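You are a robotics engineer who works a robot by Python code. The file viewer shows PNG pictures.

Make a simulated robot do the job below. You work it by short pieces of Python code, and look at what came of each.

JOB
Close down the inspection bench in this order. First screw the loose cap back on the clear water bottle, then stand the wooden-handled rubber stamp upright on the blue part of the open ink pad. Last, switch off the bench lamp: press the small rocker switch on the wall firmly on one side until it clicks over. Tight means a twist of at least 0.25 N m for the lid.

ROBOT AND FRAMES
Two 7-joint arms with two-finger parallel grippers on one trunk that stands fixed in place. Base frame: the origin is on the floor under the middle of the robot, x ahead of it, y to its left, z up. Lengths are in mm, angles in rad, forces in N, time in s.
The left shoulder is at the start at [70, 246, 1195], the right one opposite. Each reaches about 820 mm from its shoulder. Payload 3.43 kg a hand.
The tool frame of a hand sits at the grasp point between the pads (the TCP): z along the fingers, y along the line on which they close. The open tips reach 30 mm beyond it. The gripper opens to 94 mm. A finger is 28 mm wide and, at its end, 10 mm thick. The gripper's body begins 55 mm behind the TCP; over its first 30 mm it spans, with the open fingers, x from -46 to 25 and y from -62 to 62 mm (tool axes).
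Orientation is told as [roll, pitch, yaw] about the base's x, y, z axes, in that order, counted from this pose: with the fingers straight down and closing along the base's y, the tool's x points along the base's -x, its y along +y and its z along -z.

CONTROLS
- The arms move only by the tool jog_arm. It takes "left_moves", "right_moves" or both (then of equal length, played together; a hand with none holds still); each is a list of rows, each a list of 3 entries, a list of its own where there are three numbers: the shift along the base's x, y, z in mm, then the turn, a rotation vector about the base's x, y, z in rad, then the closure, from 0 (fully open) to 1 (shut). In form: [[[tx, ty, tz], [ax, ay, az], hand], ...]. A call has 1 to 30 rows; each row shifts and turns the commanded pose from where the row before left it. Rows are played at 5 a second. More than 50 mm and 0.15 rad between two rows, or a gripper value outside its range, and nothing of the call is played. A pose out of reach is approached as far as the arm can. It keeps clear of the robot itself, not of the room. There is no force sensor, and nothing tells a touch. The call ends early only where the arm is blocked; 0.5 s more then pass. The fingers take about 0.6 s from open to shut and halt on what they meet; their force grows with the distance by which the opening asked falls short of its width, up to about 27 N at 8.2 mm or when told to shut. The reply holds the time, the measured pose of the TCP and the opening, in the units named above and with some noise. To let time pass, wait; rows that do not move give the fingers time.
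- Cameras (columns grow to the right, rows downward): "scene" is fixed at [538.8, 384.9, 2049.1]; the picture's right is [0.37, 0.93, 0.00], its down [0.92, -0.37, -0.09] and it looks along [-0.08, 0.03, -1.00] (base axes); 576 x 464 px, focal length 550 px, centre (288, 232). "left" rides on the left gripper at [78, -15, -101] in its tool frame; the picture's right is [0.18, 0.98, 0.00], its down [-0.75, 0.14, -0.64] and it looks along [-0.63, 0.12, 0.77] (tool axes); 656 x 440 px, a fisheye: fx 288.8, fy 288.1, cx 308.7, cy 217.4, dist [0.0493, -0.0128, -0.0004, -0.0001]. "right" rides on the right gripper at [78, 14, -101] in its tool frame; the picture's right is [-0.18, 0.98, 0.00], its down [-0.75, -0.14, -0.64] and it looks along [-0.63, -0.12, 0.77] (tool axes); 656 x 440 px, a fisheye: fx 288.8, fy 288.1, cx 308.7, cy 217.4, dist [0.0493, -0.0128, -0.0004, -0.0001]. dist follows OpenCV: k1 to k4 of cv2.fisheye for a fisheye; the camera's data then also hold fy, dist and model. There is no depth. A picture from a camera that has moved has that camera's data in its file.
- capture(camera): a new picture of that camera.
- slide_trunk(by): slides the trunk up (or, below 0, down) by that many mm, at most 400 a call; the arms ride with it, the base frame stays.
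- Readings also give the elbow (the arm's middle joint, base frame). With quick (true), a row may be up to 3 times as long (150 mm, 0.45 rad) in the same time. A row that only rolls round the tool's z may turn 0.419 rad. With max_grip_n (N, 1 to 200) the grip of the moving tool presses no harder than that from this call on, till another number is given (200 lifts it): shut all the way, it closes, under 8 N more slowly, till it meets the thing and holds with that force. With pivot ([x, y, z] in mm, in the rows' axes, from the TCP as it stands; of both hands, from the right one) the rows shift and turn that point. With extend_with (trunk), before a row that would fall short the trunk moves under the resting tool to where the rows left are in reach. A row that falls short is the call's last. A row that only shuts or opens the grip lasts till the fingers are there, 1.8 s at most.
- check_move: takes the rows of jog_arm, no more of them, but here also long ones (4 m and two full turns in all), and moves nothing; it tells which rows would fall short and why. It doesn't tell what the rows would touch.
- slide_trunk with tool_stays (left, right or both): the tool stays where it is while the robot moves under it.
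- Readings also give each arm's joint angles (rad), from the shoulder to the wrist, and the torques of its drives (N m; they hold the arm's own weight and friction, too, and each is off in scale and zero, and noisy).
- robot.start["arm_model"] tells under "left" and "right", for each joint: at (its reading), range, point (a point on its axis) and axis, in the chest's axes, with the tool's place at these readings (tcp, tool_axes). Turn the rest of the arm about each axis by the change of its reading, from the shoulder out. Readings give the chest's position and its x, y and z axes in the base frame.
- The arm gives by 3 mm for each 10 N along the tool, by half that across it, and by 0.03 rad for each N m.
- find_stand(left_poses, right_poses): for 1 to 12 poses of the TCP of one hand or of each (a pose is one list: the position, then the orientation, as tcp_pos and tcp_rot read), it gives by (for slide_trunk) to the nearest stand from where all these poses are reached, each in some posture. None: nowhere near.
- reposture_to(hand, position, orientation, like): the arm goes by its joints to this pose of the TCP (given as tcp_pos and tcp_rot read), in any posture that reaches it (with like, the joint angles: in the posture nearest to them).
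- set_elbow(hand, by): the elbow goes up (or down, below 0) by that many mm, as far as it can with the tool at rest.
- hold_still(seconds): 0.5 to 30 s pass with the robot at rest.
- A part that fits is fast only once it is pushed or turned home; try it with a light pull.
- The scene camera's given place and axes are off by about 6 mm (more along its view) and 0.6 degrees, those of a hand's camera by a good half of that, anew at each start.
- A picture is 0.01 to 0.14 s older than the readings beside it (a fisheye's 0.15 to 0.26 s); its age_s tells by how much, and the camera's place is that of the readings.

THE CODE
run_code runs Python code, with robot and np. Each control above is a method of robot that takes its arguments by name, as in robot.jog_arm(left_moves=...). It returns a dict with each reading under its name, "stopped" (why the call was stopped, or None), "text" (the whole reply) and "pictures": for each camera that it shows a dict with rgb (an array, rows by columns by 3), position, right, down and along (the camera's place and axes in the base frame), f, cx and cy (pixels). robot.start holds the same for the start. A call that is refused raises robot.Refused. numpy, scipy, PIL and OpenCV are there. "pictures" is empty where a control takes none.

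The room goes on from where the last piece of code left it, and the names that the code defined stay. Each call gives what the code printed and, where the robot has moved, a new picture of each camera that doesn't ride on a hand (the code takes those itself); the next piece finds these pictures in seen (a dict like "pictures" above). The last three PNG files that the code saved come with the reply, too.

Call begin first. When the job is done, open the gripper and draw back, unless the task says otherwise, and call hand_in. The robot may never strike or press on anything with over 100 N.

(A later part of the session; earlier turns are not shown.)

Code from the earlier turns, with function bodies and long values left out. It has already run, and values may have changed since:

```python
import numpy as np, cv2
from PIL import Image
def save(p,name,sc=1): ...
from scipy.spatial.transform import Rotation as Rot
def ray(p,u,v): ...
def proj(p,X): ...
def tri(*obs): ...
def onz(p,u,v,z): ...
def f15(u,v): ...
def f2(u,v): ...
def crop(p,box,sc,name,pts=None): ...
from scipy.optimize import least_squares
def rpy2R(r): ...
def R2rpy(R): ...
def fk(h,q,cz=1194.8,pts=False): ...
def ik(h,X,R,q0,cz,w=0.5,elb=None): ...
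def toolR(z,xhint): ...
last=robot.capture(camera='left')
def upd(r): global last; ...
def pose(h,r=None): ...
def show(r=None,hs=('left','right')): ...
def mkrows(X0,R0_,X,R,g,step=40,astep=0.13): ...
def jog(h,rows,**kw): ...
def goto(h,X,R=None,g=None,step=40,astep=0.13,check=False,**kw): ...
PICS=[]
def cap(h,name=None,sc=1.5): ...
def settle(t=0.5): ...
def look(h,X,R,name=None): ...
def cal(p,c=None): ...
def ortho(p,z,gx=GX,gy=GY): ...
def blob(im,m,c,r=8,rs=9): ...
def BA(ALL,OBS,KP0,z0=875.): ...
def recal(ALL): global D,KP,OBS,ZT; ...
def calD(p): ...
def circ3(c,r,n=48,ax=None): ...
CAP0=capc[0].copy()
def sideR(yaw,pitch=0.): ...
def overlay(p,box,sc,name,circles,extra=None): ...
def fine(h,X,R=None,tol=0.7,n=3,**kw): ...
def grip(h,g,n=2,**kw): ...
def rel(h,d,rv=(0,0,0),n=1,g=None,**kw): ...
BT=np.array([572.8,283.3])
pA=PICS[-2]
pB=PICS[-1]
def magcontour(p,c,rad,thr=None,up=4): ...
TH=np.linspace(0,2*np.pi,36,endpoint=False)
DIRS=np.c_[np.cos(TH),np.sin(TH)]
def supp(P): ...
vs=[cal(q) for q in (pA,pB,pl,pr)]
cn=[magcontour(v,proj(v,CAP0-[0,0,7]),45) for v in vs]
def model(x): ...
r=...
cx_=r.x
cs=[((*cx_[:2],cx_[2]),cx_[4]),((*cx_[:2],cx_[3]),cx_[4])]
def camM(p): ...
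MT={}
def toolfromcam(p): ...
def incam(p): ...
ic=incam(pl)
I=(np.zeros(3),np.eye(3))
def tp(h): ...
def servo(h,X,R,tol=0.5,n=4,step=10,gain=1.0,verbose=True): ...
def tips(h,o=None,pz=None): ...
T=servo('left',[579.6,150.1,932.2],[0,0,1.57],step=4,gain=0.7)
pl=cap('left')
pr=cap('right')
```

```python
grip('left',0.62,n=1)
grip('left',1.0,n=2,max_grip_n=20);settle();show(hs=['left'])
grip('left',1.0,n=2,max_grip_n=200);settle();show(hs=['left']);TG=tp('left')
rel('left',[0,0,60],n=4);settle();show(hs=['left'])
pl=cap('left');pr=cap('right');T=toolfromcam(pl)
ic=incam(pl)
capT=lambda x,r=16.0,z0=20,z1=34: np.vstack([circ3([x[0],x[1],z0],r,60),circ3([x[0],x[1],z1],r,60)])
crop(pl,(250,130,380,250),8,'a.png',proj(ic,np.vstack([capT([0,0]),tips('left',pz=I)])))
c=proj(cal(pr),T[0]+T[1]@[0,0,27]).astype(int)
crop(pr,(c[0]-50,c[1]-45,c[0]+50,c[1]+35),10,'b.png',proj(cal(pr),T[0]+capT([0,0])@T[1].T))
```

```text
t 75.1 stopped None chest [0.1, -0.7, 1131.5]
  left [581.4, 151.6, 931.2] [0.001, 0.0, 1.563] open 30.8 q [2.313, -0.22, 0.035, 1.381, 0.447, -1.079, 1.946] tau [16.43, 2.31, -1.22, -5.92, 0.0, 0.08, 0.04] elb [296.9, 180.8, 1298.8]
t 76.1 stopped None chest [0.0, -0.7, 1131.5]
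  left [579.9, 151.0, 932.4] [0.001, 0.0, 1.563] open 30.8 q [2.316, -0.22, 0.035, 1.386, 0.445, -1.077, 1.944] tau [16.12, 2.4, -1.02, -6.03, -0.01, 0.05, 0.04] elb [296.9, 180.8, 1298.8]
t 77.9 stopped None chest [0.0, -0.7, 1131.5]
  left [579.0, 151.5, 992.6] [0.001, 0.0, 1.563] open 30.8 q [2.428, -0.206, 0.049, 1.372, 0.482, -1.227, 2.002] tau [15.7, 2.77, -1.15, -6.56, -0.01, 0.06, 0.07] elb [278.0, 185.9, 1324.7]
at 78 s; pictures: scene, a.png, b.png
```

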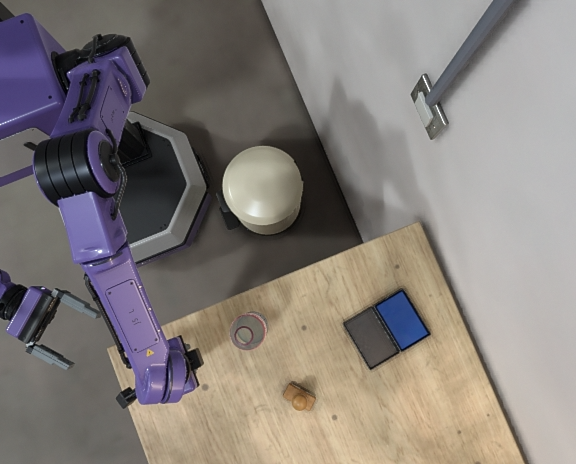

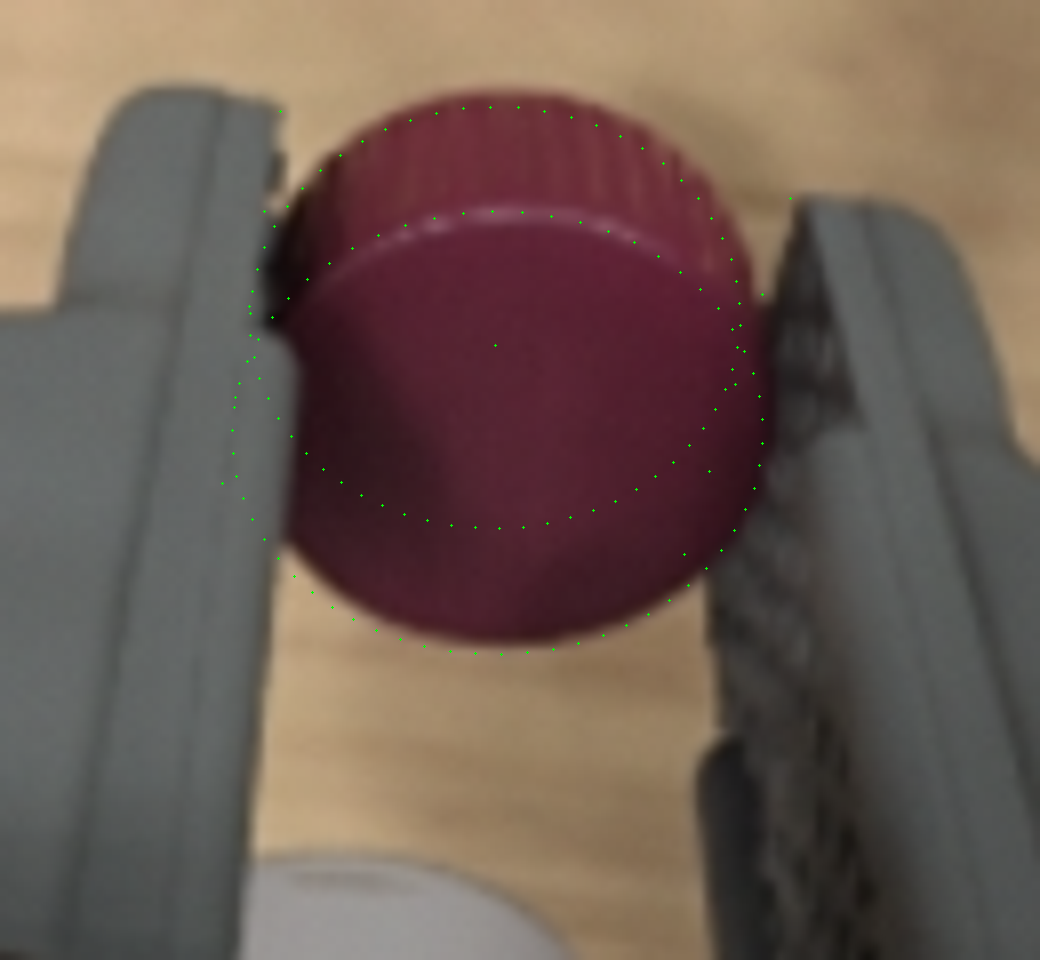

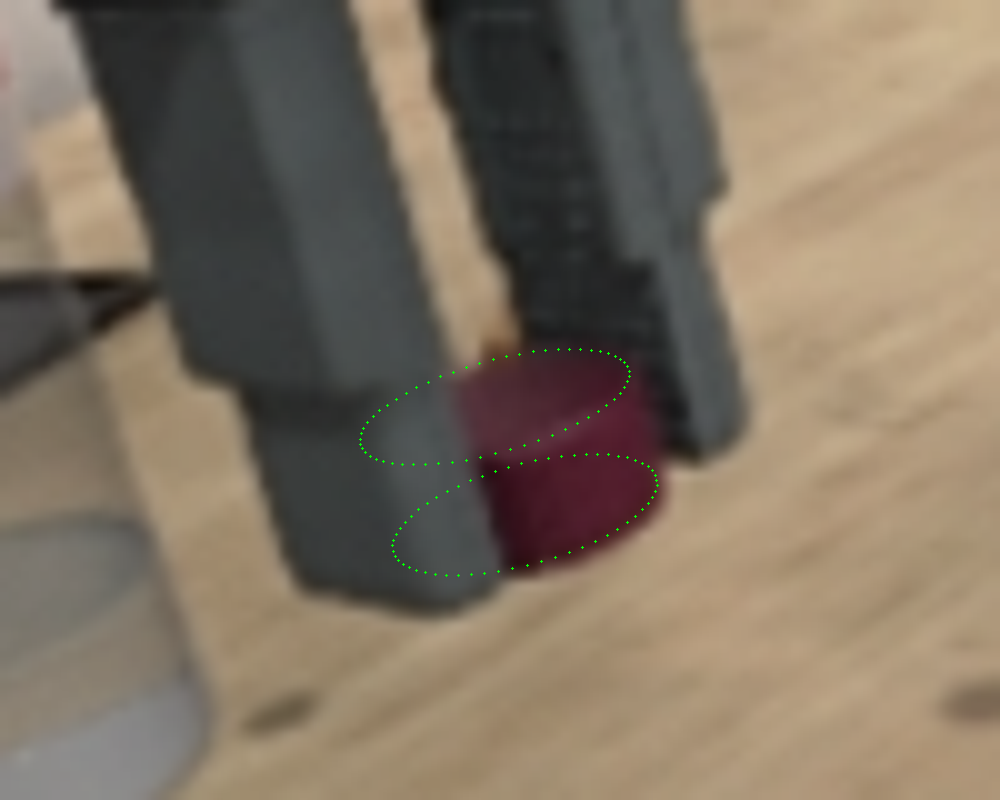

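```python
goto('left',[579,150,1215],[0,0,1.57]);
print(goto('left',[BT[0],BT[1],1215],[0,0,2.3],check=True))
goto('left',[BT[0],BT[1],1215],[0,0,2.3]);settle();show(hs=['left'])
YR=0.9;dR=np.array([np.cos(YR),np.sin(YR),0]);GB=np.array([BT[0],BT[1],1008.])
print(goto('right',GB-120*dR,sideR(YR),check=True))
goto('right',GB-120*dR,sideR(YR),step=30);settle();show(hs=['right'])
print(goto('right',GB,sideR(YR),check=True))
pr=cap('right');pl=cap('left','b.png')
cs=[((BT[0],BT[1],995),31.5),((BT[0],BT[1],1052),30),((BT[0],BT[1],898),30),((BT[0],BT[1],1110),15.7)]
overlay(cal(pr),(170,0,480,300),3,'a.png',cs,tips('right',pz=toolfromcam(pr)))
```

```text
every row is in reach
t 82.0 stopped None chest [0.1, -0.7, 1131.5]
  left [571.6, 284.4, 1213.8] [-0.003, -0.005, 2.3] open 30.8 q [2.611, -0.021, -0.159, 1.021, 0.73, -1.951, 2.812] tau [14.87, -1.07, -0.77, -7.09, 0.01, 0.0, 0.02] elb [244.2, 245.2, 1367.6]
every row is in reach
t 84.7 stopped None chest [0.1, -0.5, 1131.5]
  right [497.7, 189.1, 1006.8] [2.64, 1.562, 0.388] open 94.0 q [1.429, 0.23, 1.349, 1.78, -0.675, 0.843, 1.684] tau [15.12, -0.87, 10.44, 2.38, -0.47, 0.07, -0.2] elb [354.6, -282.6, 1083.9]
every row is in reach
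at 85 s; pictures: scene, b.png, a.png
```

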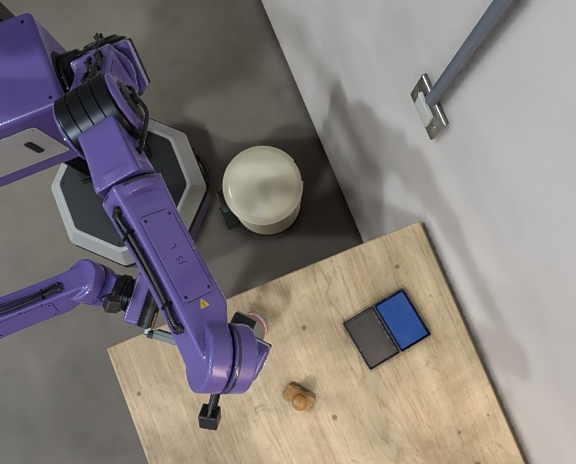

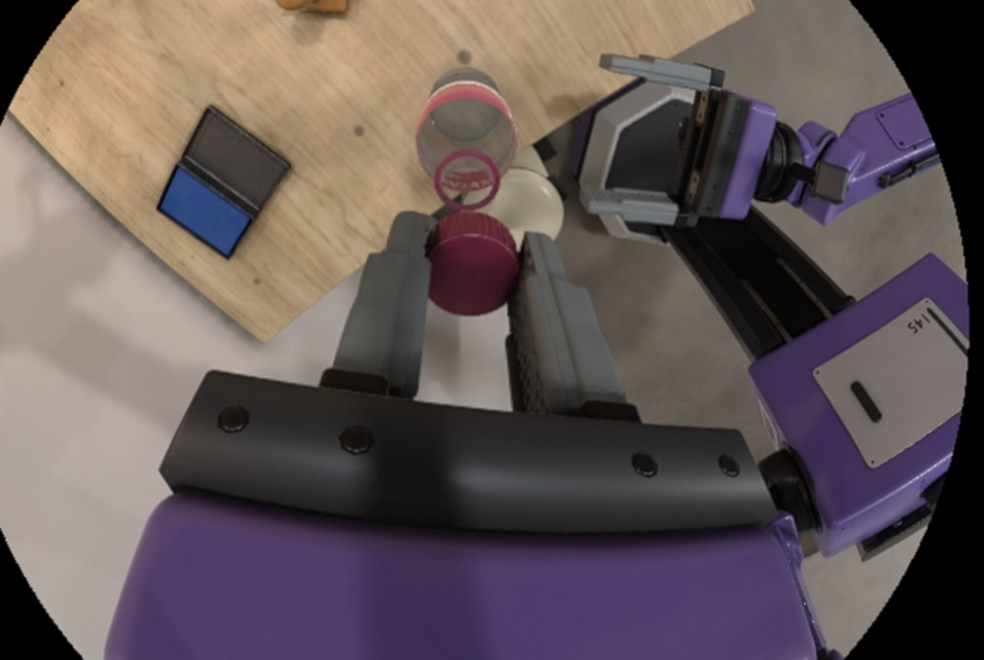

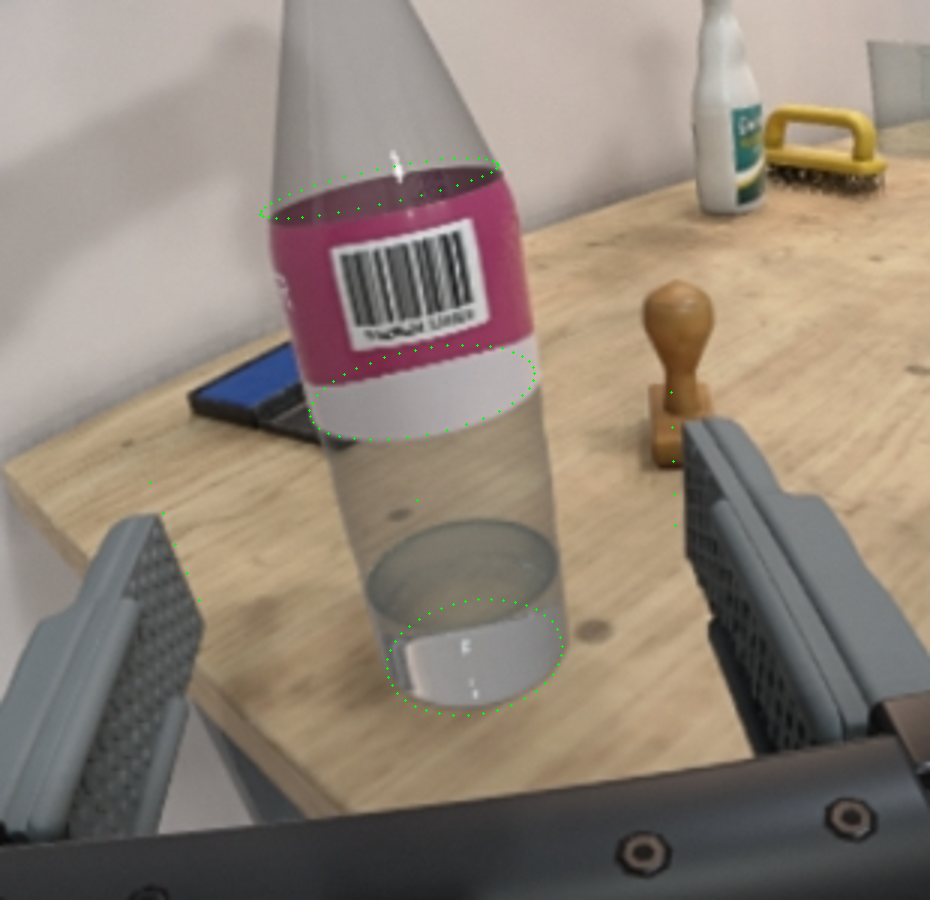

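```python
icr=incam(pr)
px=np.array([(158,514),(205,625),(684,422),(686,553)])/3+[170,0]-1/3
P=np.array([[14,-47.6,32],[-14,-47.6,32],[14,47.6,32],[-14,47.6,32]])
r=least_squares(lambda x:(proj(icr,P+x)-px).ravel(),np.zeros(3));print(r.x,r.fun);OFFR=r.x
pxl=np.array([(203,122),(199,360),(1142,278),(1056,483)])/5+[180,110]-0.4
r=least_squares(lambda x:(proj(ic,P+x)-pxl).ravel(),np.zeros(3));print(r.x,r.fun)
Rr=sideR(YR)
tgt=GB-3*dR-Rr@np.array([0,OFFR[1],0])
servo('right',tgt-40*dR,Rr,n=1,step=20)
servo('right',tgt,Rr,n=3,step=10,gain=0.7);show(hs=['right'])
pl=cap('left');pr=cap('right','b.png')
crop(pl,(240,20,440,180),5,'a.png')
```

```text
[-4.02   1.065 -4.251] [-0.201 -1.087  0.5    0.91  -0.204 -0.102 -0.08   0.369]
[ 1.531  0.26  -1.845] [ 0.238 -0.772  0.115 -0.246  0.253  0.104 -0.738  1.032]
servo right [ 544.683  250.428 1008.067] [-0.83   1.567 -3.071] err [-0.553  0.149  0.067] read [544.2, 248.8, 1007.8] tau [16.62, -1.76, 10.35, 2.15, -0.37, 0.14, -0.19]
servo right [ 570.845  281.881 1008.536] [-0.523  1.566 -2.765] err [0.744 0.269 0.536] read [569.8, 280.2, 1008.2] tau [16.38, -1.73, 9.61, 2.08, -0.3, 0.2, -0.2]
t 91.1 stopped None chest [-0.5, 0.6, 1130.6]
  right [569.8, 280.2, 1008.2] [-0.224, 1.566, -2.464] open 94.0 q [1.381, -0.122, 1.424, 1.19, -0.632, 0.546, 1.836] tau [16.38, -1.73, 9.61, 2.08, -0.3, 0.2, -0.2] elb [347.8, -181.7, 1071.5]
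at 91 s; pictures: scene, b.png, a.png
```

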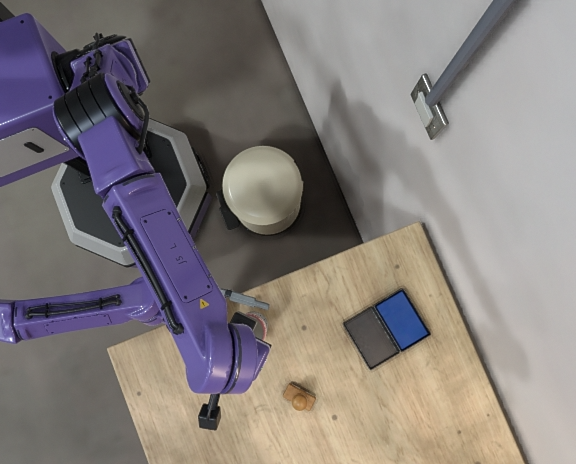

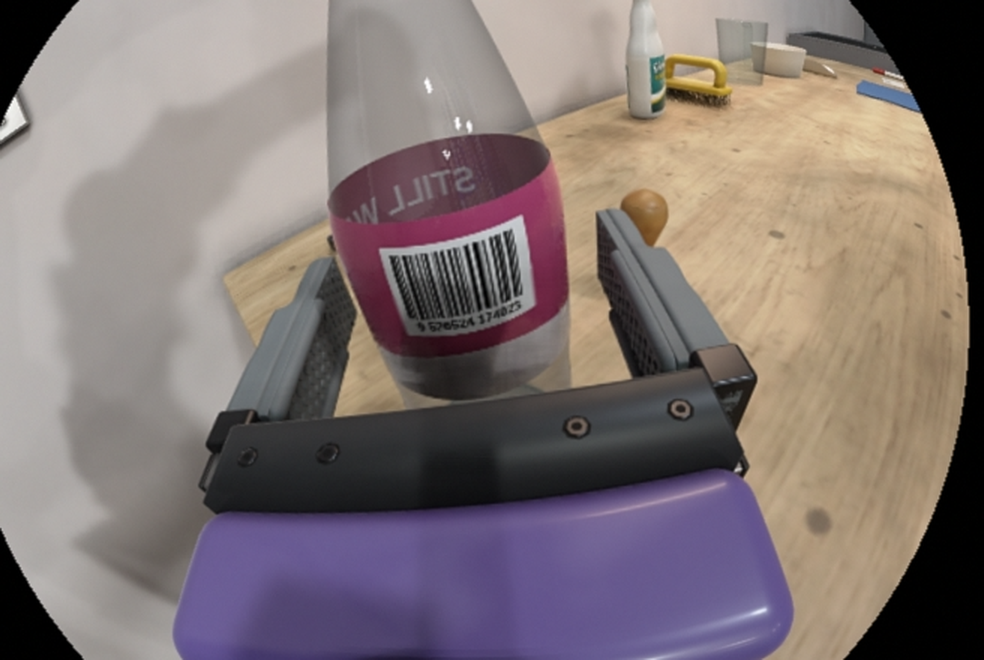

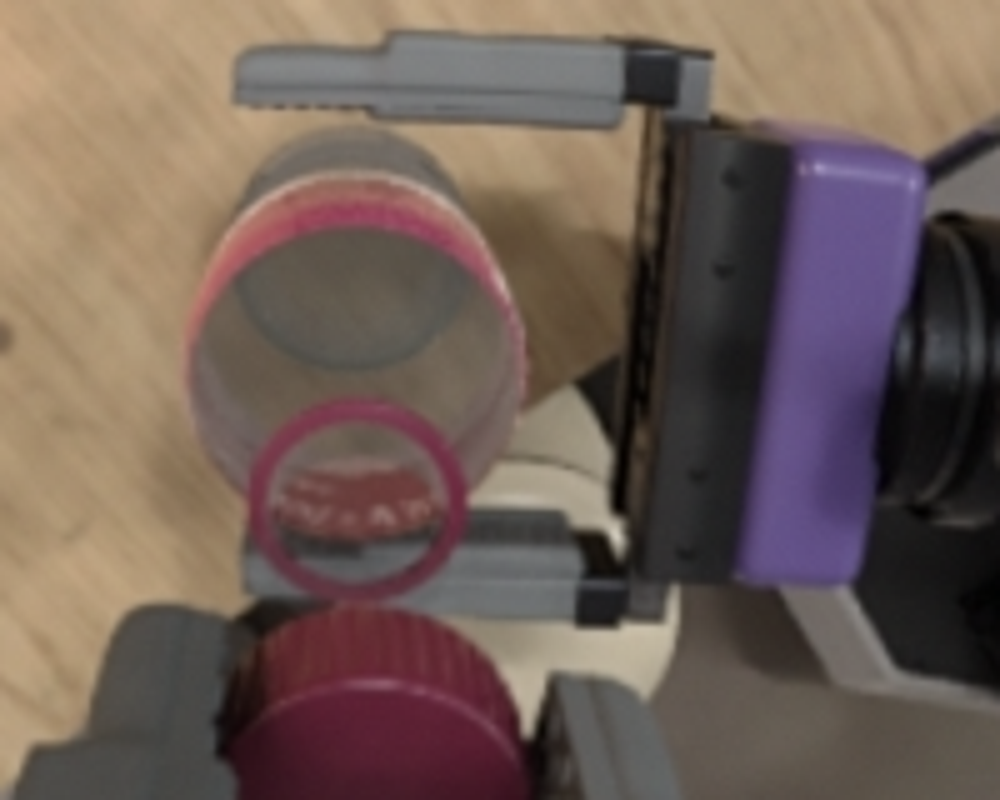

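```python
def ringfit(p,z=1110.,x0=None,show_=None):
    v=cal(p);x0=BT if x0 is None else x0
    img=p['rgb'].astype(np.float32);sc=(img[...,0]-img[...,1])/(img[...,0]+20)
    t=np.linspace(0,2*np.pi,60,endpoint=False)
    def score(x,r):
        uv=proj(v,circ3([x[0],x[1],z],r,60)).astype(np.float32)
        return cv2.remap(sc,uv[None,:,0],uv[None,:,1],cv2.INTER_CUBIC)[0]
    best=None
    from scipy.optimize import minimize
    f=lambda x:-(np.clip(score(x,14.6)-0.5*score(x,17.3)-0.5*score(x,11.8),-1,.3)).mean()
    g=[(f(np.array(x0)+[a,b]),a,b) for a in np.arange(-4,4.1,.5) for b in np.arange(-4,4.1,.5)]
    _,a,b=min(g);r=minimize(f,np.array(x0)+[a,b],method='Nelder-Mead',options={'xatol':.02,'initial_simplex':np.array(x0)+[a,b]+np.array([[0,0],[.5,0],[0,.5]])})
    return r.x,-r.fun
print(ringfit(pl))
grip('right',0.23,n=2);settle();pl1=cap('left');print(last['right_opening'],ringfit(pl1))
grip('right',1.0,n=2,max_grip_n=7);settle();print(last['right_opening'],ringfit(cap('left')))
grip('right',1.0,n=2,max_grip_n=20);settle();show();pl=cap('left');print(ringfit(pl));prH=cap('right','b.png')
Image.fromarray(np.hstack([pl1['rgb'][20:180,250:400],pl['rgb'][20:180,250:400]])).resize((1500,800),Image.BICUBIC).save('a.png')
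```

```text
(array([571.711, 283.645]), np.float64(0.2746082842350006))
71.7 (array([571.693, 283.615]), np.float64(0.26451170444488525))
65.7 (array([571.286, 284.186]), np.float64(0.2562219798564911))
t 94.8 stopped None chest [-0.6, 0.5, 1130.6]
  left [572.9, 284.7, 1214.2] [-0.005, -0.004, 2.297] open 30.8 q [2.611, -0.021, -0.159, 1.018, 0.73, -1.953, 2.812] tau [14.86, -0.93, -0.73, -7.18, 0.01, 0.06, 0.06] elb [244.2, 245.2, 1367.6]
  right [570.0, 280.7, 1007.7] [-0.474, 1.565, -2.716] open 64.8 q [1.379, -0.126, 1.426, 1.185, -0.634, 0.545, 1.838] tau [16.31, -2.72, 8.96, 2.4, -0.22, 0.15, -0.18] elb [346.1, -180.3, 1074.7]
(array([571.266, 284.089]), np.float64(0.25252100825309753))
at 95 s; pictures: scene, b.png, a.png
```

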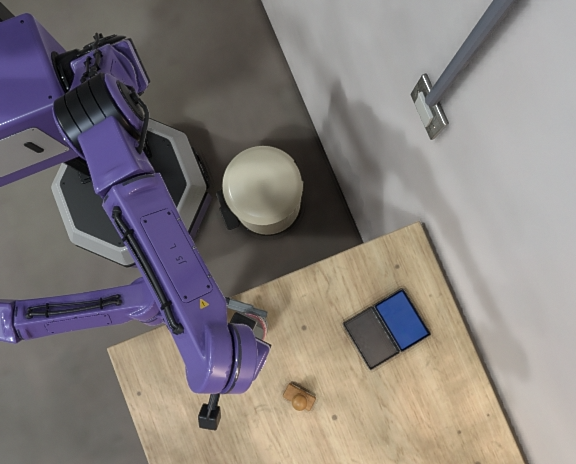

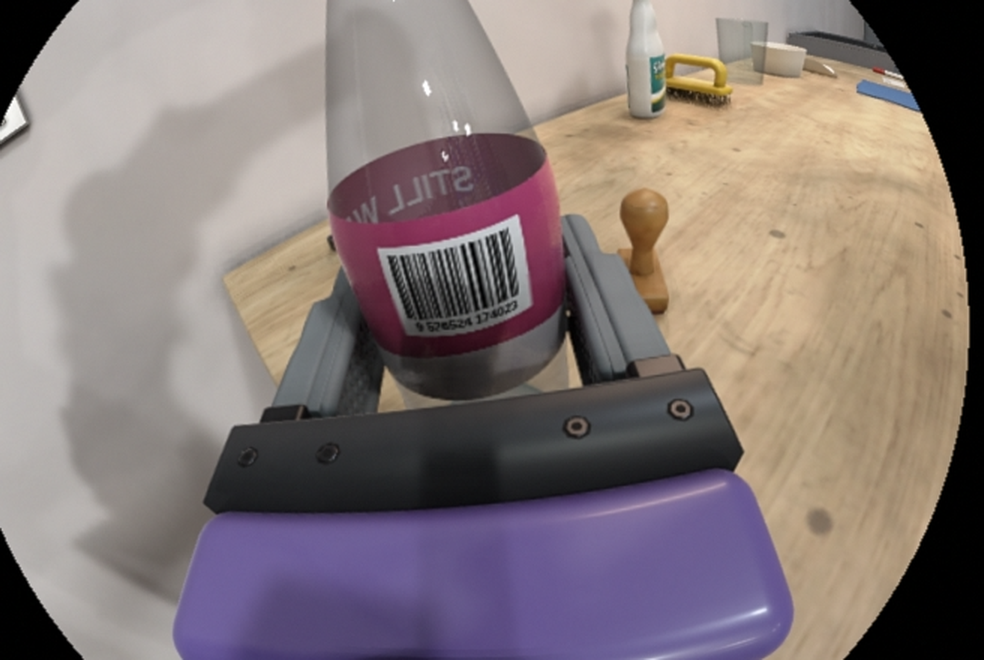

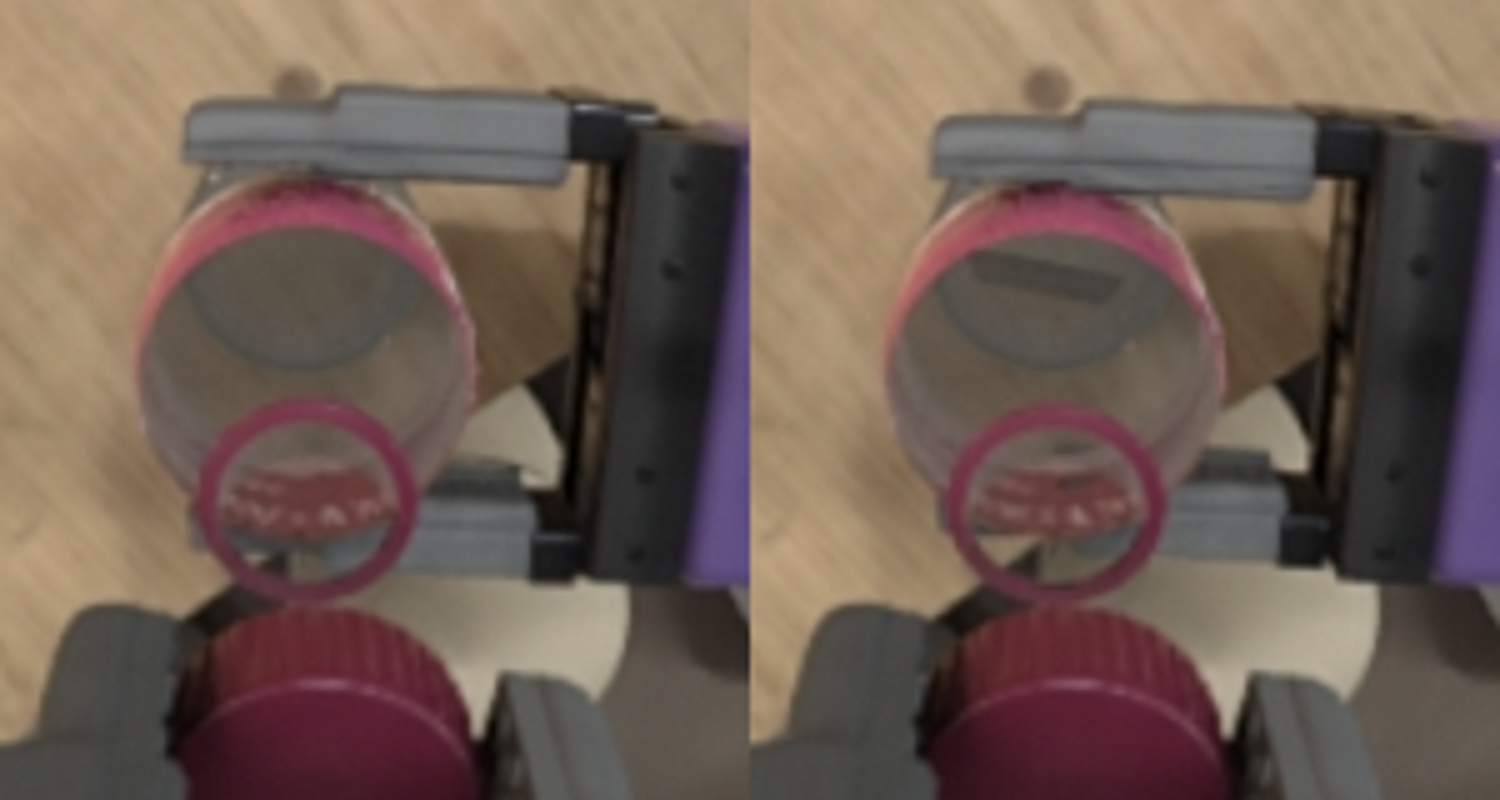

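```python
RP=[]
def spin(h,ang,n=None,dz=0.,**kw):
    n=n or int(np.ceil(abs(ang)/0.14))
    return rel(h,[0,0,dz],[0,0,ang],n=n,**kw)
X,_=pose('left')
for i in range(5):
    pl=cap('left');T=toolfromcam(pl);RP.append(pl)
    f=[ringfit(pl,z,x0=[571.5,284])[0] for z in (1110,1108)]
    print(T[0],R2rpy(T[1]),f,'q7',last['left_joint angles'][6],'tau',last['left_joint torques'][4:])
    if i<4: spin('left',-1.25);print('  tau after',last['left_joint torques'][4:]);settle()
Image.fromarray(np.hstack([q['rgb'][70:220,260:365] for q in RP])).resize((1575,450),Image.BICUBIC).save('a.png')
```

```text
[ 571.126  283.917 1215.305] [-0.002 -0.005  2.301] [array([571.305, 284.113]), array([570.717, 284.573])] q7 2.812 tau [0.01, 0.06, 0.06]
  tau after [-0.07, 0.0, -0.02]
[ 573.412  282.082 1215.295] [ 0.001 -0.002  1.055] [array([572.272, 284.443]), array([572.552, 285.208])] q7 1.716 tau [0.01, 0.03, 0.12]
  tau after [-0.12, 0.1, 0.01]
[ 573.     283.879 1215.868] [-0.001 -0.003 -0.197] [array([572.074, 286.008]), array([572.873, 286.073])] q7 0.646 tau [0.0, 0.03, 0.06]
  tau after [-0.02, -0.09, 0.0]
[ 572.385  282.196 1215.041] [-0.003 -0.003 -1.45 ] [array([571.885, 285.293]), array([572.194, 284.603])] q7 -0.4 tau [-0.02, -0.01, 0.09]
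  tau after [-0.1, -0.09, 0.01]
[ 572.235  281.176 1215.637] [-0.    -0.007 -2.702] [array([572.273, 283.499]), array([571.629, 283.175])] q7 -1.408 tau [-0.06, 0.02, 0.07]
at 106 s; pictures: scene, a.png
```

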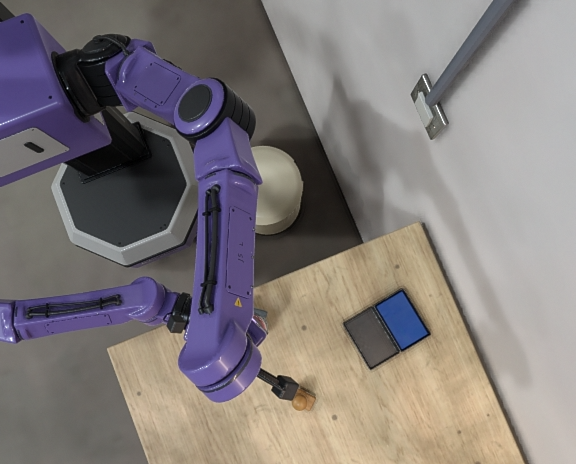

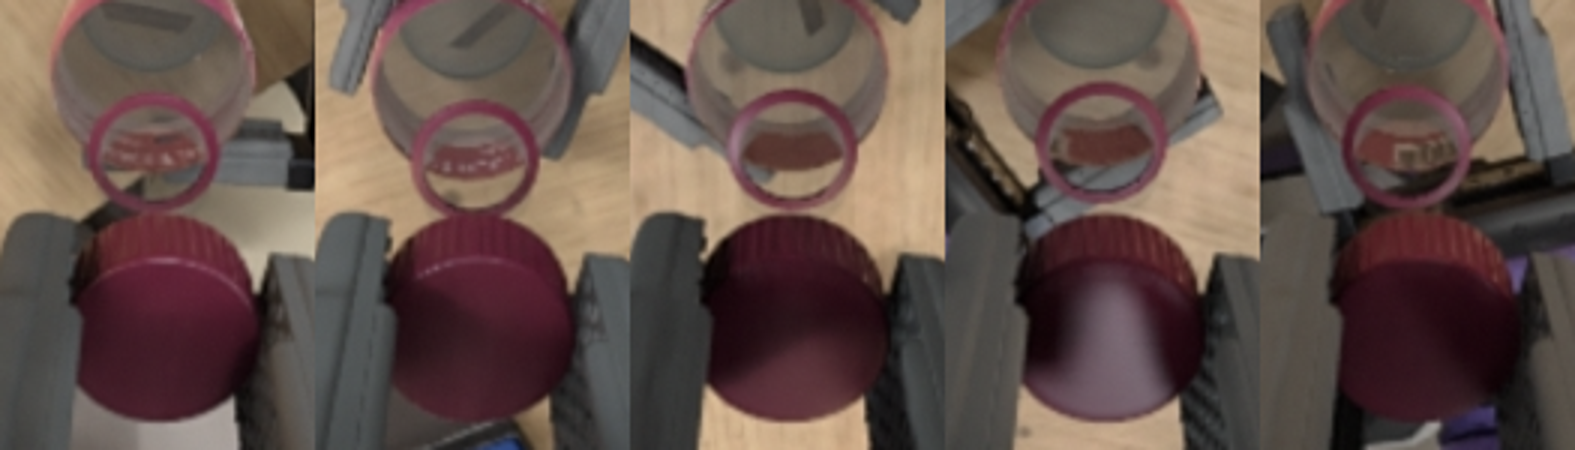

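```python
spin('left',4.9,n=25);settle();show(hs=['left'])
NK=np.array([572.0,284.6])
Rl=rpy2R([0,0,2.2]);CO=np.array([0.7,0.7,0])
T=servo('left',np.r_[NK,1185]-Rl@CO,Rl,n=2)
pl=cap('left');print(ringfit(pl,1110,NK))
T=servo('left',np.r_[NK,1168]-Rl@CO,Rl,n=3,step=5,gain=0.7);show(hs=['left'])
pl2=cap('left')
cs=[((*NK,1110),15.9),((*NK,1127.5),13)]
overlay(cal(pl),(255,100,375,230),8,'a.png',cs);overlay(cal(pl2),(255,110,375,240),8,'b.png',cs)
```

```text
t 112.1 stopped None chest [0.6, 0.3, 1130.9]
  left [574.0, 282.6, 1216.9] [0.001, -0.004, 2.199] open 30.8 q [2.606, -0.007, -0.134, 1.0, 0.717, -1.969, 2.733] tau [14.84, -0.22, -0.39, -7.11, -0.03, 0.05, -0.02] elb [241.8, 248.8, 1360.8]
servo left [ 571.906  286.43  1185.685] [-0.002 -0.004  2.199] err [-0.248  0.852  0.685] read [572.6, 285.2, 1186.2] tau [14.81, -0.62, -0.76, -7.33, 0.02, 0.03, 0.03]
(array([572.305, 285.808]), np.float64(0.1869335174560547))
servo left [ 572.858  285.507 1169.1  ] [0.003 0.006 2.205] err [ 0.704 -0.071  1.1  ] read [574.0, 286.0, 1169.4] tau [14.74, -0.58, -0.73, -7.17, 0.0, 0.05, 0.06]
t 119.0 stopped None chest [0.6, 0.2, 1130.9]
  left [574.0, 286.0, 1169.4] [0.003, 0.006, 2.204] open 30.8 q [2.618, -0.021, -0.157, 1.164, 0.648, -1.759, 2.611] tau [14.74, -0.58, -0.73, -7.17, 0.0, 0.05, 0.06] elb [241.6, 242.1, 1365.5]
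at 119 s; pictures: scene, a.png, b.png
```

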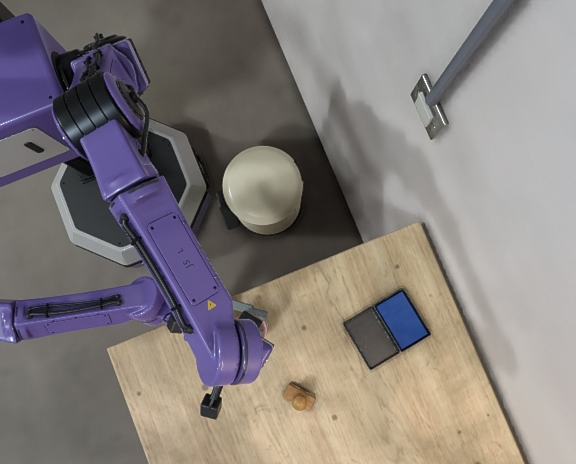

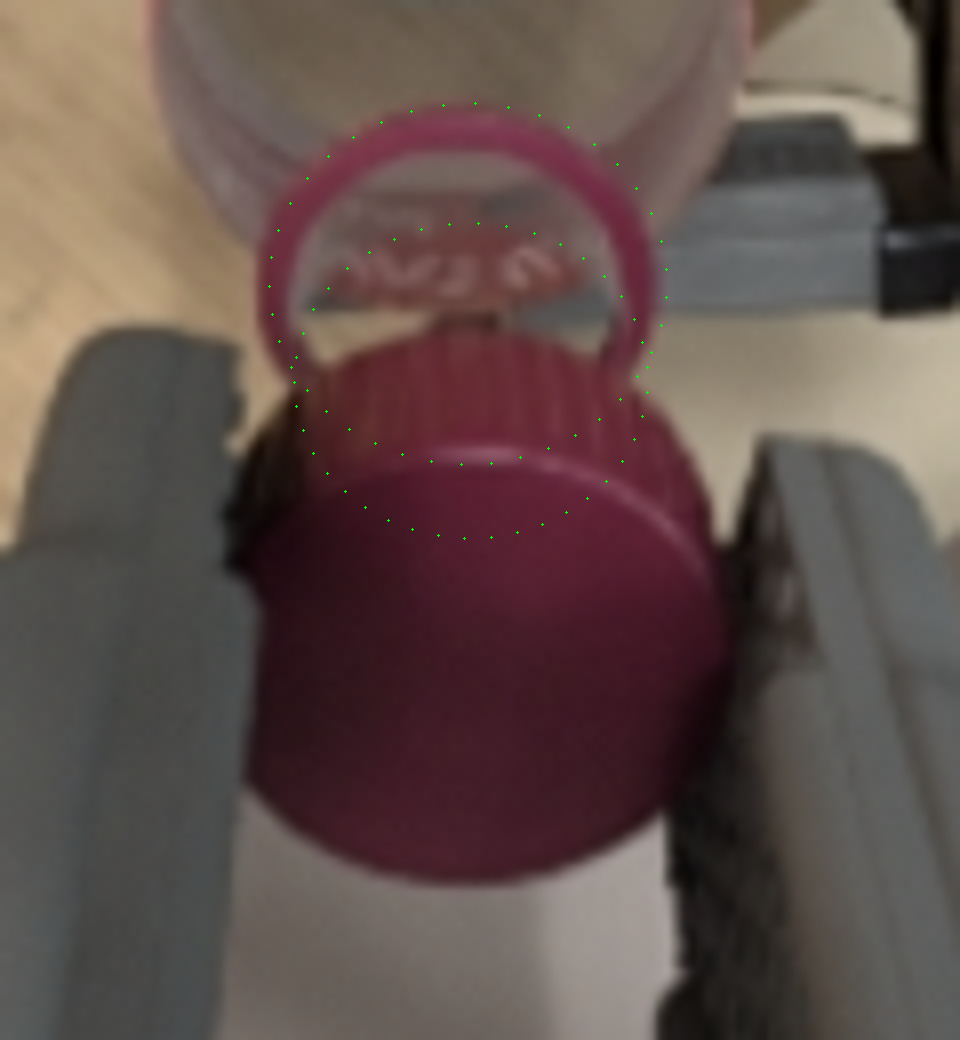

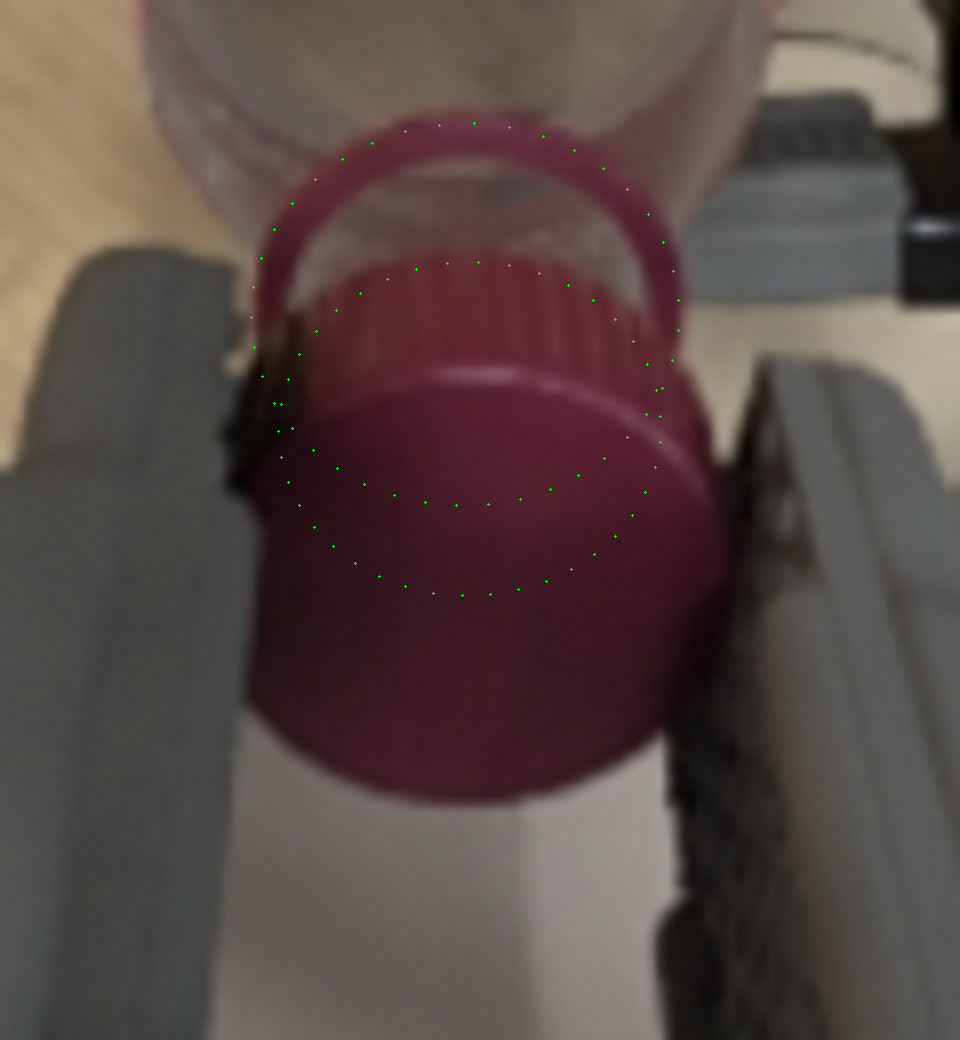

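```python
def edgefit(p,cfun,x0,angs,sign=1,span=2.0):
    # fit outer edge of a magenta circle in tool frame; cfun(x)->(centre,r)
    img=p['rgb'].astype(np.float32);sc=(img[...,0]-img[...,1])/(img[...,0]+20);x=np.array(x0,float)
    for it in range(3):
        c,r=cfun(x);E=[]
        for a in angs:
            rr=np.linspace(r-span,r+span,33);P=c+np.c_[rr*np.cos(a),rr*np.sin(a),0*rr]
            uv=proj(ic,P).astype(np.float32);v=cv2.remap(sc,uv[None,:,0],uv[None,:,1],cv2.INTER_CUBIC)[0]
            g=-np.gradient(np.convolve(np.pad(v,2,'edge'),np.ones(5)/5,'valid'));k=g.argmax()
            w=np.clip(g-g[k]*.6,0,None);E.append((P*w[:,None]).sum(0)/w.sum())
        E=np.array(E);uv=proj(ic,E)
        def res(x):
            c,r=cfun(x);return np.array([np.linalg.norm(onz(ic,*q,c[2])[:2]-c[:2])-r for q in uv])
        s_=least_squares(res,x,loss='soft_l1',f_scale=.2);x=s_.x
    return x,np.sqrt((s_.fun**2).mean())
pc=[q for q in PICS if q['cam']=='left' and q['open']<32 and 985<q['tcp'][0][2]<1000][0]
print('cap bottom',edgefit(pc,lambda x:(np.array([x[0],x[1],34.3]),15.8),[0.7,0.7],np.linspace(-1,1.1,21)))
print('cap top',edgefit(pc,lambda x:(np.array([x[0],x[1],20.8]),15.6),[0.7,0.7],np.pi+np.linspace(-.8,.8,21)))
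def ringtool(p,zt=None):
    zt=zt or (toolfromcam(p)[0][2]+p['tcp'][0][2])/2-1110
    return zt,edgefit(p,lambda x:(np.array([x[0],x[1],zt]),x[2]),[0.7,0.7,16],np.linspace(-1.6,1.6,31)),edgefit(p,lambda x:(np.array([x[0],x[1],zt]),16.2),[0.7,0.7],np.linspace(-1.6,1.6,31))
print(ringtool(pl));print(ringtool(pl2))
for q in RP:
    zt=toolfromcam(q)[0][2]-1110
    print(edgefit(q,lambda x:(np.array([x[0],x[1],zt]),x[2]),[0.,0.,16],np.linspace(-2.4,2.4,41),span=3))
```

```text
cap bottom (array([1.104, 0.567]), np.float64(0.09676578545551745))
cap top (array([0.078, 0.747]), np.float64(0.07241293022744083))
(np.float64(75.9425691756187), (array([ 1.162,  0.27 , 15.949]), np.float64(0.12452495990564343)), (array([0.84 , 0.258]), np.float64(0.18003383245412163)))
(np.float64(59.25006891483554), (array([ 0.91 ,  1.154, 15.767]), np.float64(0.13429788958474054)), (array([0.336, 1.125]), np.float64(0.24438622731054646)))
(array([ 0.621,  0.015, 15.901]), np.float64(0.12222540467813649))
(array([-0.961,  1.802, 15.679]), np.float64(0.1493047624846162))
(array([ 1.252,  1.926, 15.985]), np.float64(0.3141954588302428))
(array([ 3.285,  0.271, 15.793]), np.float64(0.4169973136917444))
(array([ 1.647, -1.31 , 16.197]), np.float64(0.5022553683425213))
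at 119 s; pictures: none, as the robot has not moved
```

```python
def jac(h,r=None):
    r=r or last;X,Rr,P,A=fk(h,np.array(r[h+'_joint angles']),r['chest position'][2],True)
    return np.array([np.r_[np.cross(A[i],X-P[i])/1000,A[i]] for i in range(7)])
def tauavg(h,n=3):
    t=[]
    for i in range(n): settle();t.append(last[h+'_joint torques'])
    return np.mean(t,0)
def wrench(h,t0,t=None):
    t=np.array(last[h+'_joint torques']) if t is None else t
    J=jac(h);w=1/np.array([.5,.5,.3,.3,.06,.06,.03])
    A=np.vstack([J*w[:,None],np.diag([.01,.01,.01,5,5,0.1])]);b=np.r_[-(t-t0)*w,np.zeros(6)]
    return np.linalg.lstsq(A,b,rcond=None)[0]   # force on the hand
rel('left',[0,0,-2]);t0=tauavg('left',2);tr0=np.array(last['right_joint torques'])
zc=pose('left')[0][2];print(zc)
for i in range(9):
    rel('left',[0,0,-2],n=2);settle();zc-=2
    W=wrench('left',t0);print('cmd',round(zc,1),last['left_tcp_pos'],last['left_tcp_rot'],W,last['left_opening'])
    if W[2]>6: break
pl=cap('left');print(toolfromcam(pl)[0]);crop(pl,(255,110,375,240),8,'a.png')
```

```text
1166.2
cmd 1164.2 [575.4, 286.2, 1163.5] [0.003, 0.006, 2.204] [ 0.278  0.401 -0.587 -0.035  0.01  -0.026] 30.8
cmd 1162.2 [573.8, 285.7, 1163.6] [0.003, 0.006, 2.204] [ 0.33   0.479 -0.366 -0.066  0.023 -0.046] 30.8
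cmd 1160.2 [573.2, 285.9, 1161.7] [0.001, 0.006, 2.204] [ 0.225  0.296  2.599 -0.008  0.043  0.035] 30.8
cmd 1158.2 [573.3, 286.4, 1157.3] [0.003, 0.006, 2.204] [ 0.466  0.633  0.02  -0.081  0.04   0.014] 30.8
cmd 1156.2 [574.0, 285.9, 1155.9] [0.003, 0.006, 2.204] [ 0.237  0.659  0.105 -0.077  0.033 -0.006] 30.8
cmd 1154.2 [574.7, 286.2, 1154.0] [0.003, 0.006, 2.204] [-0.551  0.329 -0.664 -0.015  0.018 -0.016] 30.8
cmd 1152.2 [573.4, 285.8, 1152.8] [0.005, 0.004, 2.204] [-0.65   0.825 -1.566  0.009  0.021 -0.046] 30.8
cmd 1150.2 [574.0, 285.3, 1150.7] [0.001, 0.001, 2.204] [-1.398  0.983  2.459  0.097  0.041 -0.027] 30.8
cmd 1148.2 [573.6, 285.6, 1150.6] [0.0, 0.003, 2.202] [-1.8   -0.738  6.36   0.04   0.012  0.035] 30.8
[ 572.441  285.584 1152.651]
at 132 s; pictures: scene, a.png
```

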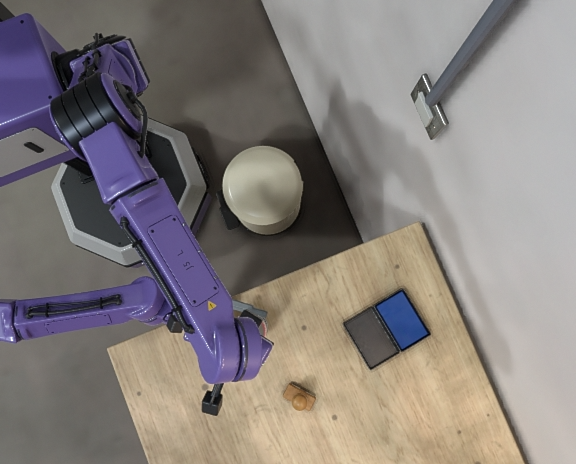

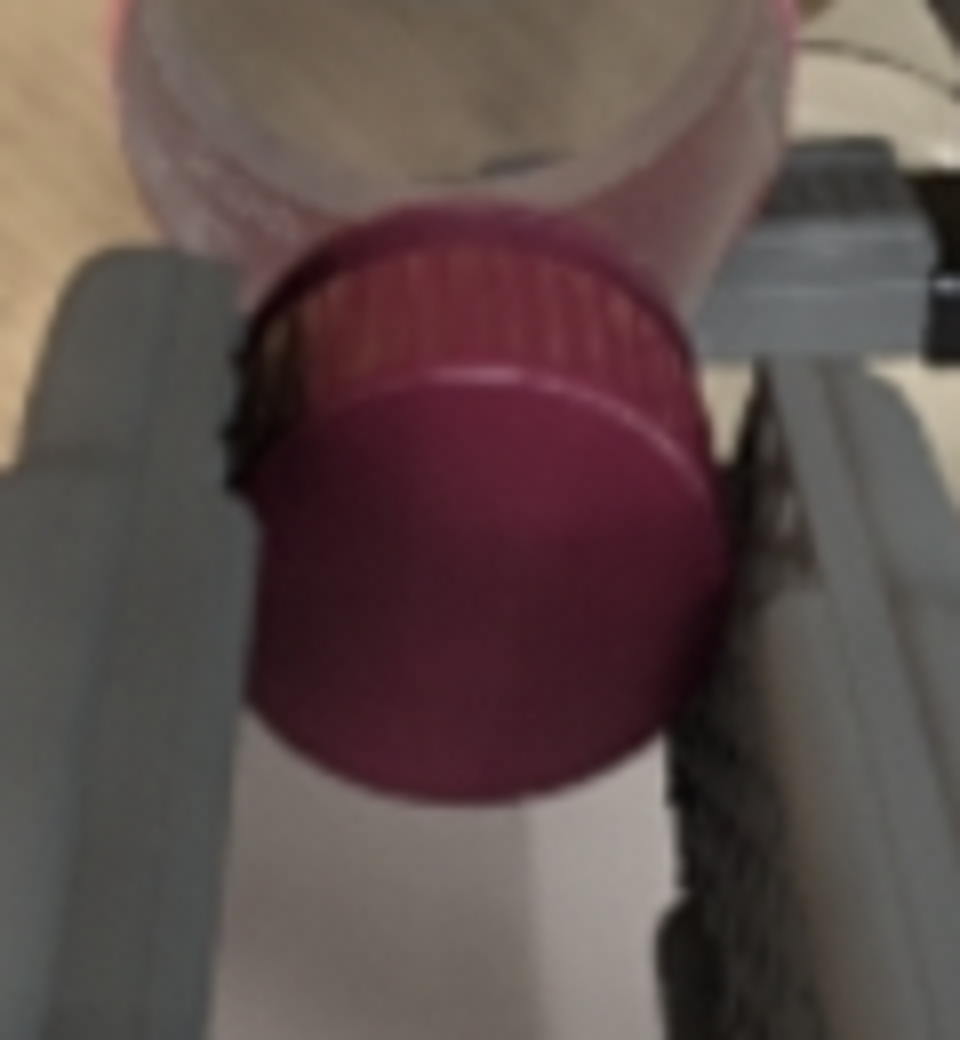

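```python
def labelshift(p,ref):
    a=cv2.cvtColor(ref['rgb'],cv2.COLOR_RGB2GRAY)[150:222,255:352];b=cv2.cvtColor(p['rgb'],cv2.COLOR_RGB2GRAY)[130:242,225:382]
    m=cv2.matchTemplate(b,a,cv2.TM_CCOEFF_NORMED);_,v,_,l=cv2.minMaxLoc(m);return l[0]-30,l[1]-20,round(v,2)
turned=0.
def turnstep(a,n=None,pitch=2.8):
    global turned
    spin('left',-a,n=n or int(np.ceil(a/0.1)),dz=-a*pitch/6.283);ta=last['left_joint torques'][6];settle();turned+=a
    W=wrench('left',t0)
    print('%.2f'%turned,last['left_tcp_pos'],last['left_tcp_rot'],'q7',last['left_joint angles'][6],'t7',ta,last['left_joint torques'][6],'W',W,'op',last['left_opening'],labelshift(cap('right'),prH),last['stopped'])
    return W
for i in range(8):
    W=turnstep(0.4)
    if abs(W[5])>0.25 or W[2]>15: break
pl=cap('left');crop(pl,(255,110,375,240),8,'a.png')
```

```text
0.40 [573.9, 285.3, 1150.4] [-0.001, 0.003, 1.804] q7 2.236 t7 -0.05 0.02 W [-1.78   1.58   5.822 -0.264 -0.009  0.02 ] op 30.8 (0, -1, 0.99) None
0.80 [573.9, 285.5, 1150.9] [0.002, 0.001, 1.404] q7 1.888 t7 0.0 0.05 W [-2.979  2.638  5.349 -0.445 -0.059 -0.005] op 30.8 (0, -1, 0.99) None
1.20 [573.5, 285.1, 1150.7] [0.001, -0.003, 1.0] q7 1.545 t7 0.02 0.02 W [-0.566  4.89   3.996 -0.603 -0.037  0.026] op 30.8 (0, -1, 0.98) None
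1.60 [574.1, 285.1, 1150.4] [0.0, 0.0, 0.602] q7 1.206 t7 0.0 -0.01 W [-0.968  5.764  3.495 -0.831  0.007  0.062] op 30.8 (0, -1, 0.98) None
2.00 [574.2, 285.7, 1150.9] [-0.002, 0.002, 0.201] q7 0.887 t7 -0.02 0.02 W [-1.385  5.677  2.409 -1.034  0.035  0.037] op 30.8 (0, -1, 0.98) None
2.40 [574.2, 285.4, 1150.6] [-0.002, 0.0, -0.203] q7 0.548 t7 -0.02 0.0 W [-0.913  6.198  2.088 -1.17   0.053  0.06 ] op 30.8 (0, -1, 0.99) None
2.80 [574.0, 285.4, 1150.4] [-0.005, -0.002, -0.6] q7 0.225 t7 0.01 0.03 W [ 0.495  7.088 -0.409 -1.38   0.169  0.035] op 30.8 (0, -1, 0.99) None
3.20 [573.1, 285.7, 1149.0] [0.0, -0.001, -1.003] q7 -0.115 t7 -0.03 0.01 W [ 0.481  7.333  0.79  -1.461  0.176  0.054] op 30.8 (0, -1, 0.99) None
at 147 s; pictures: scene, a.png
```

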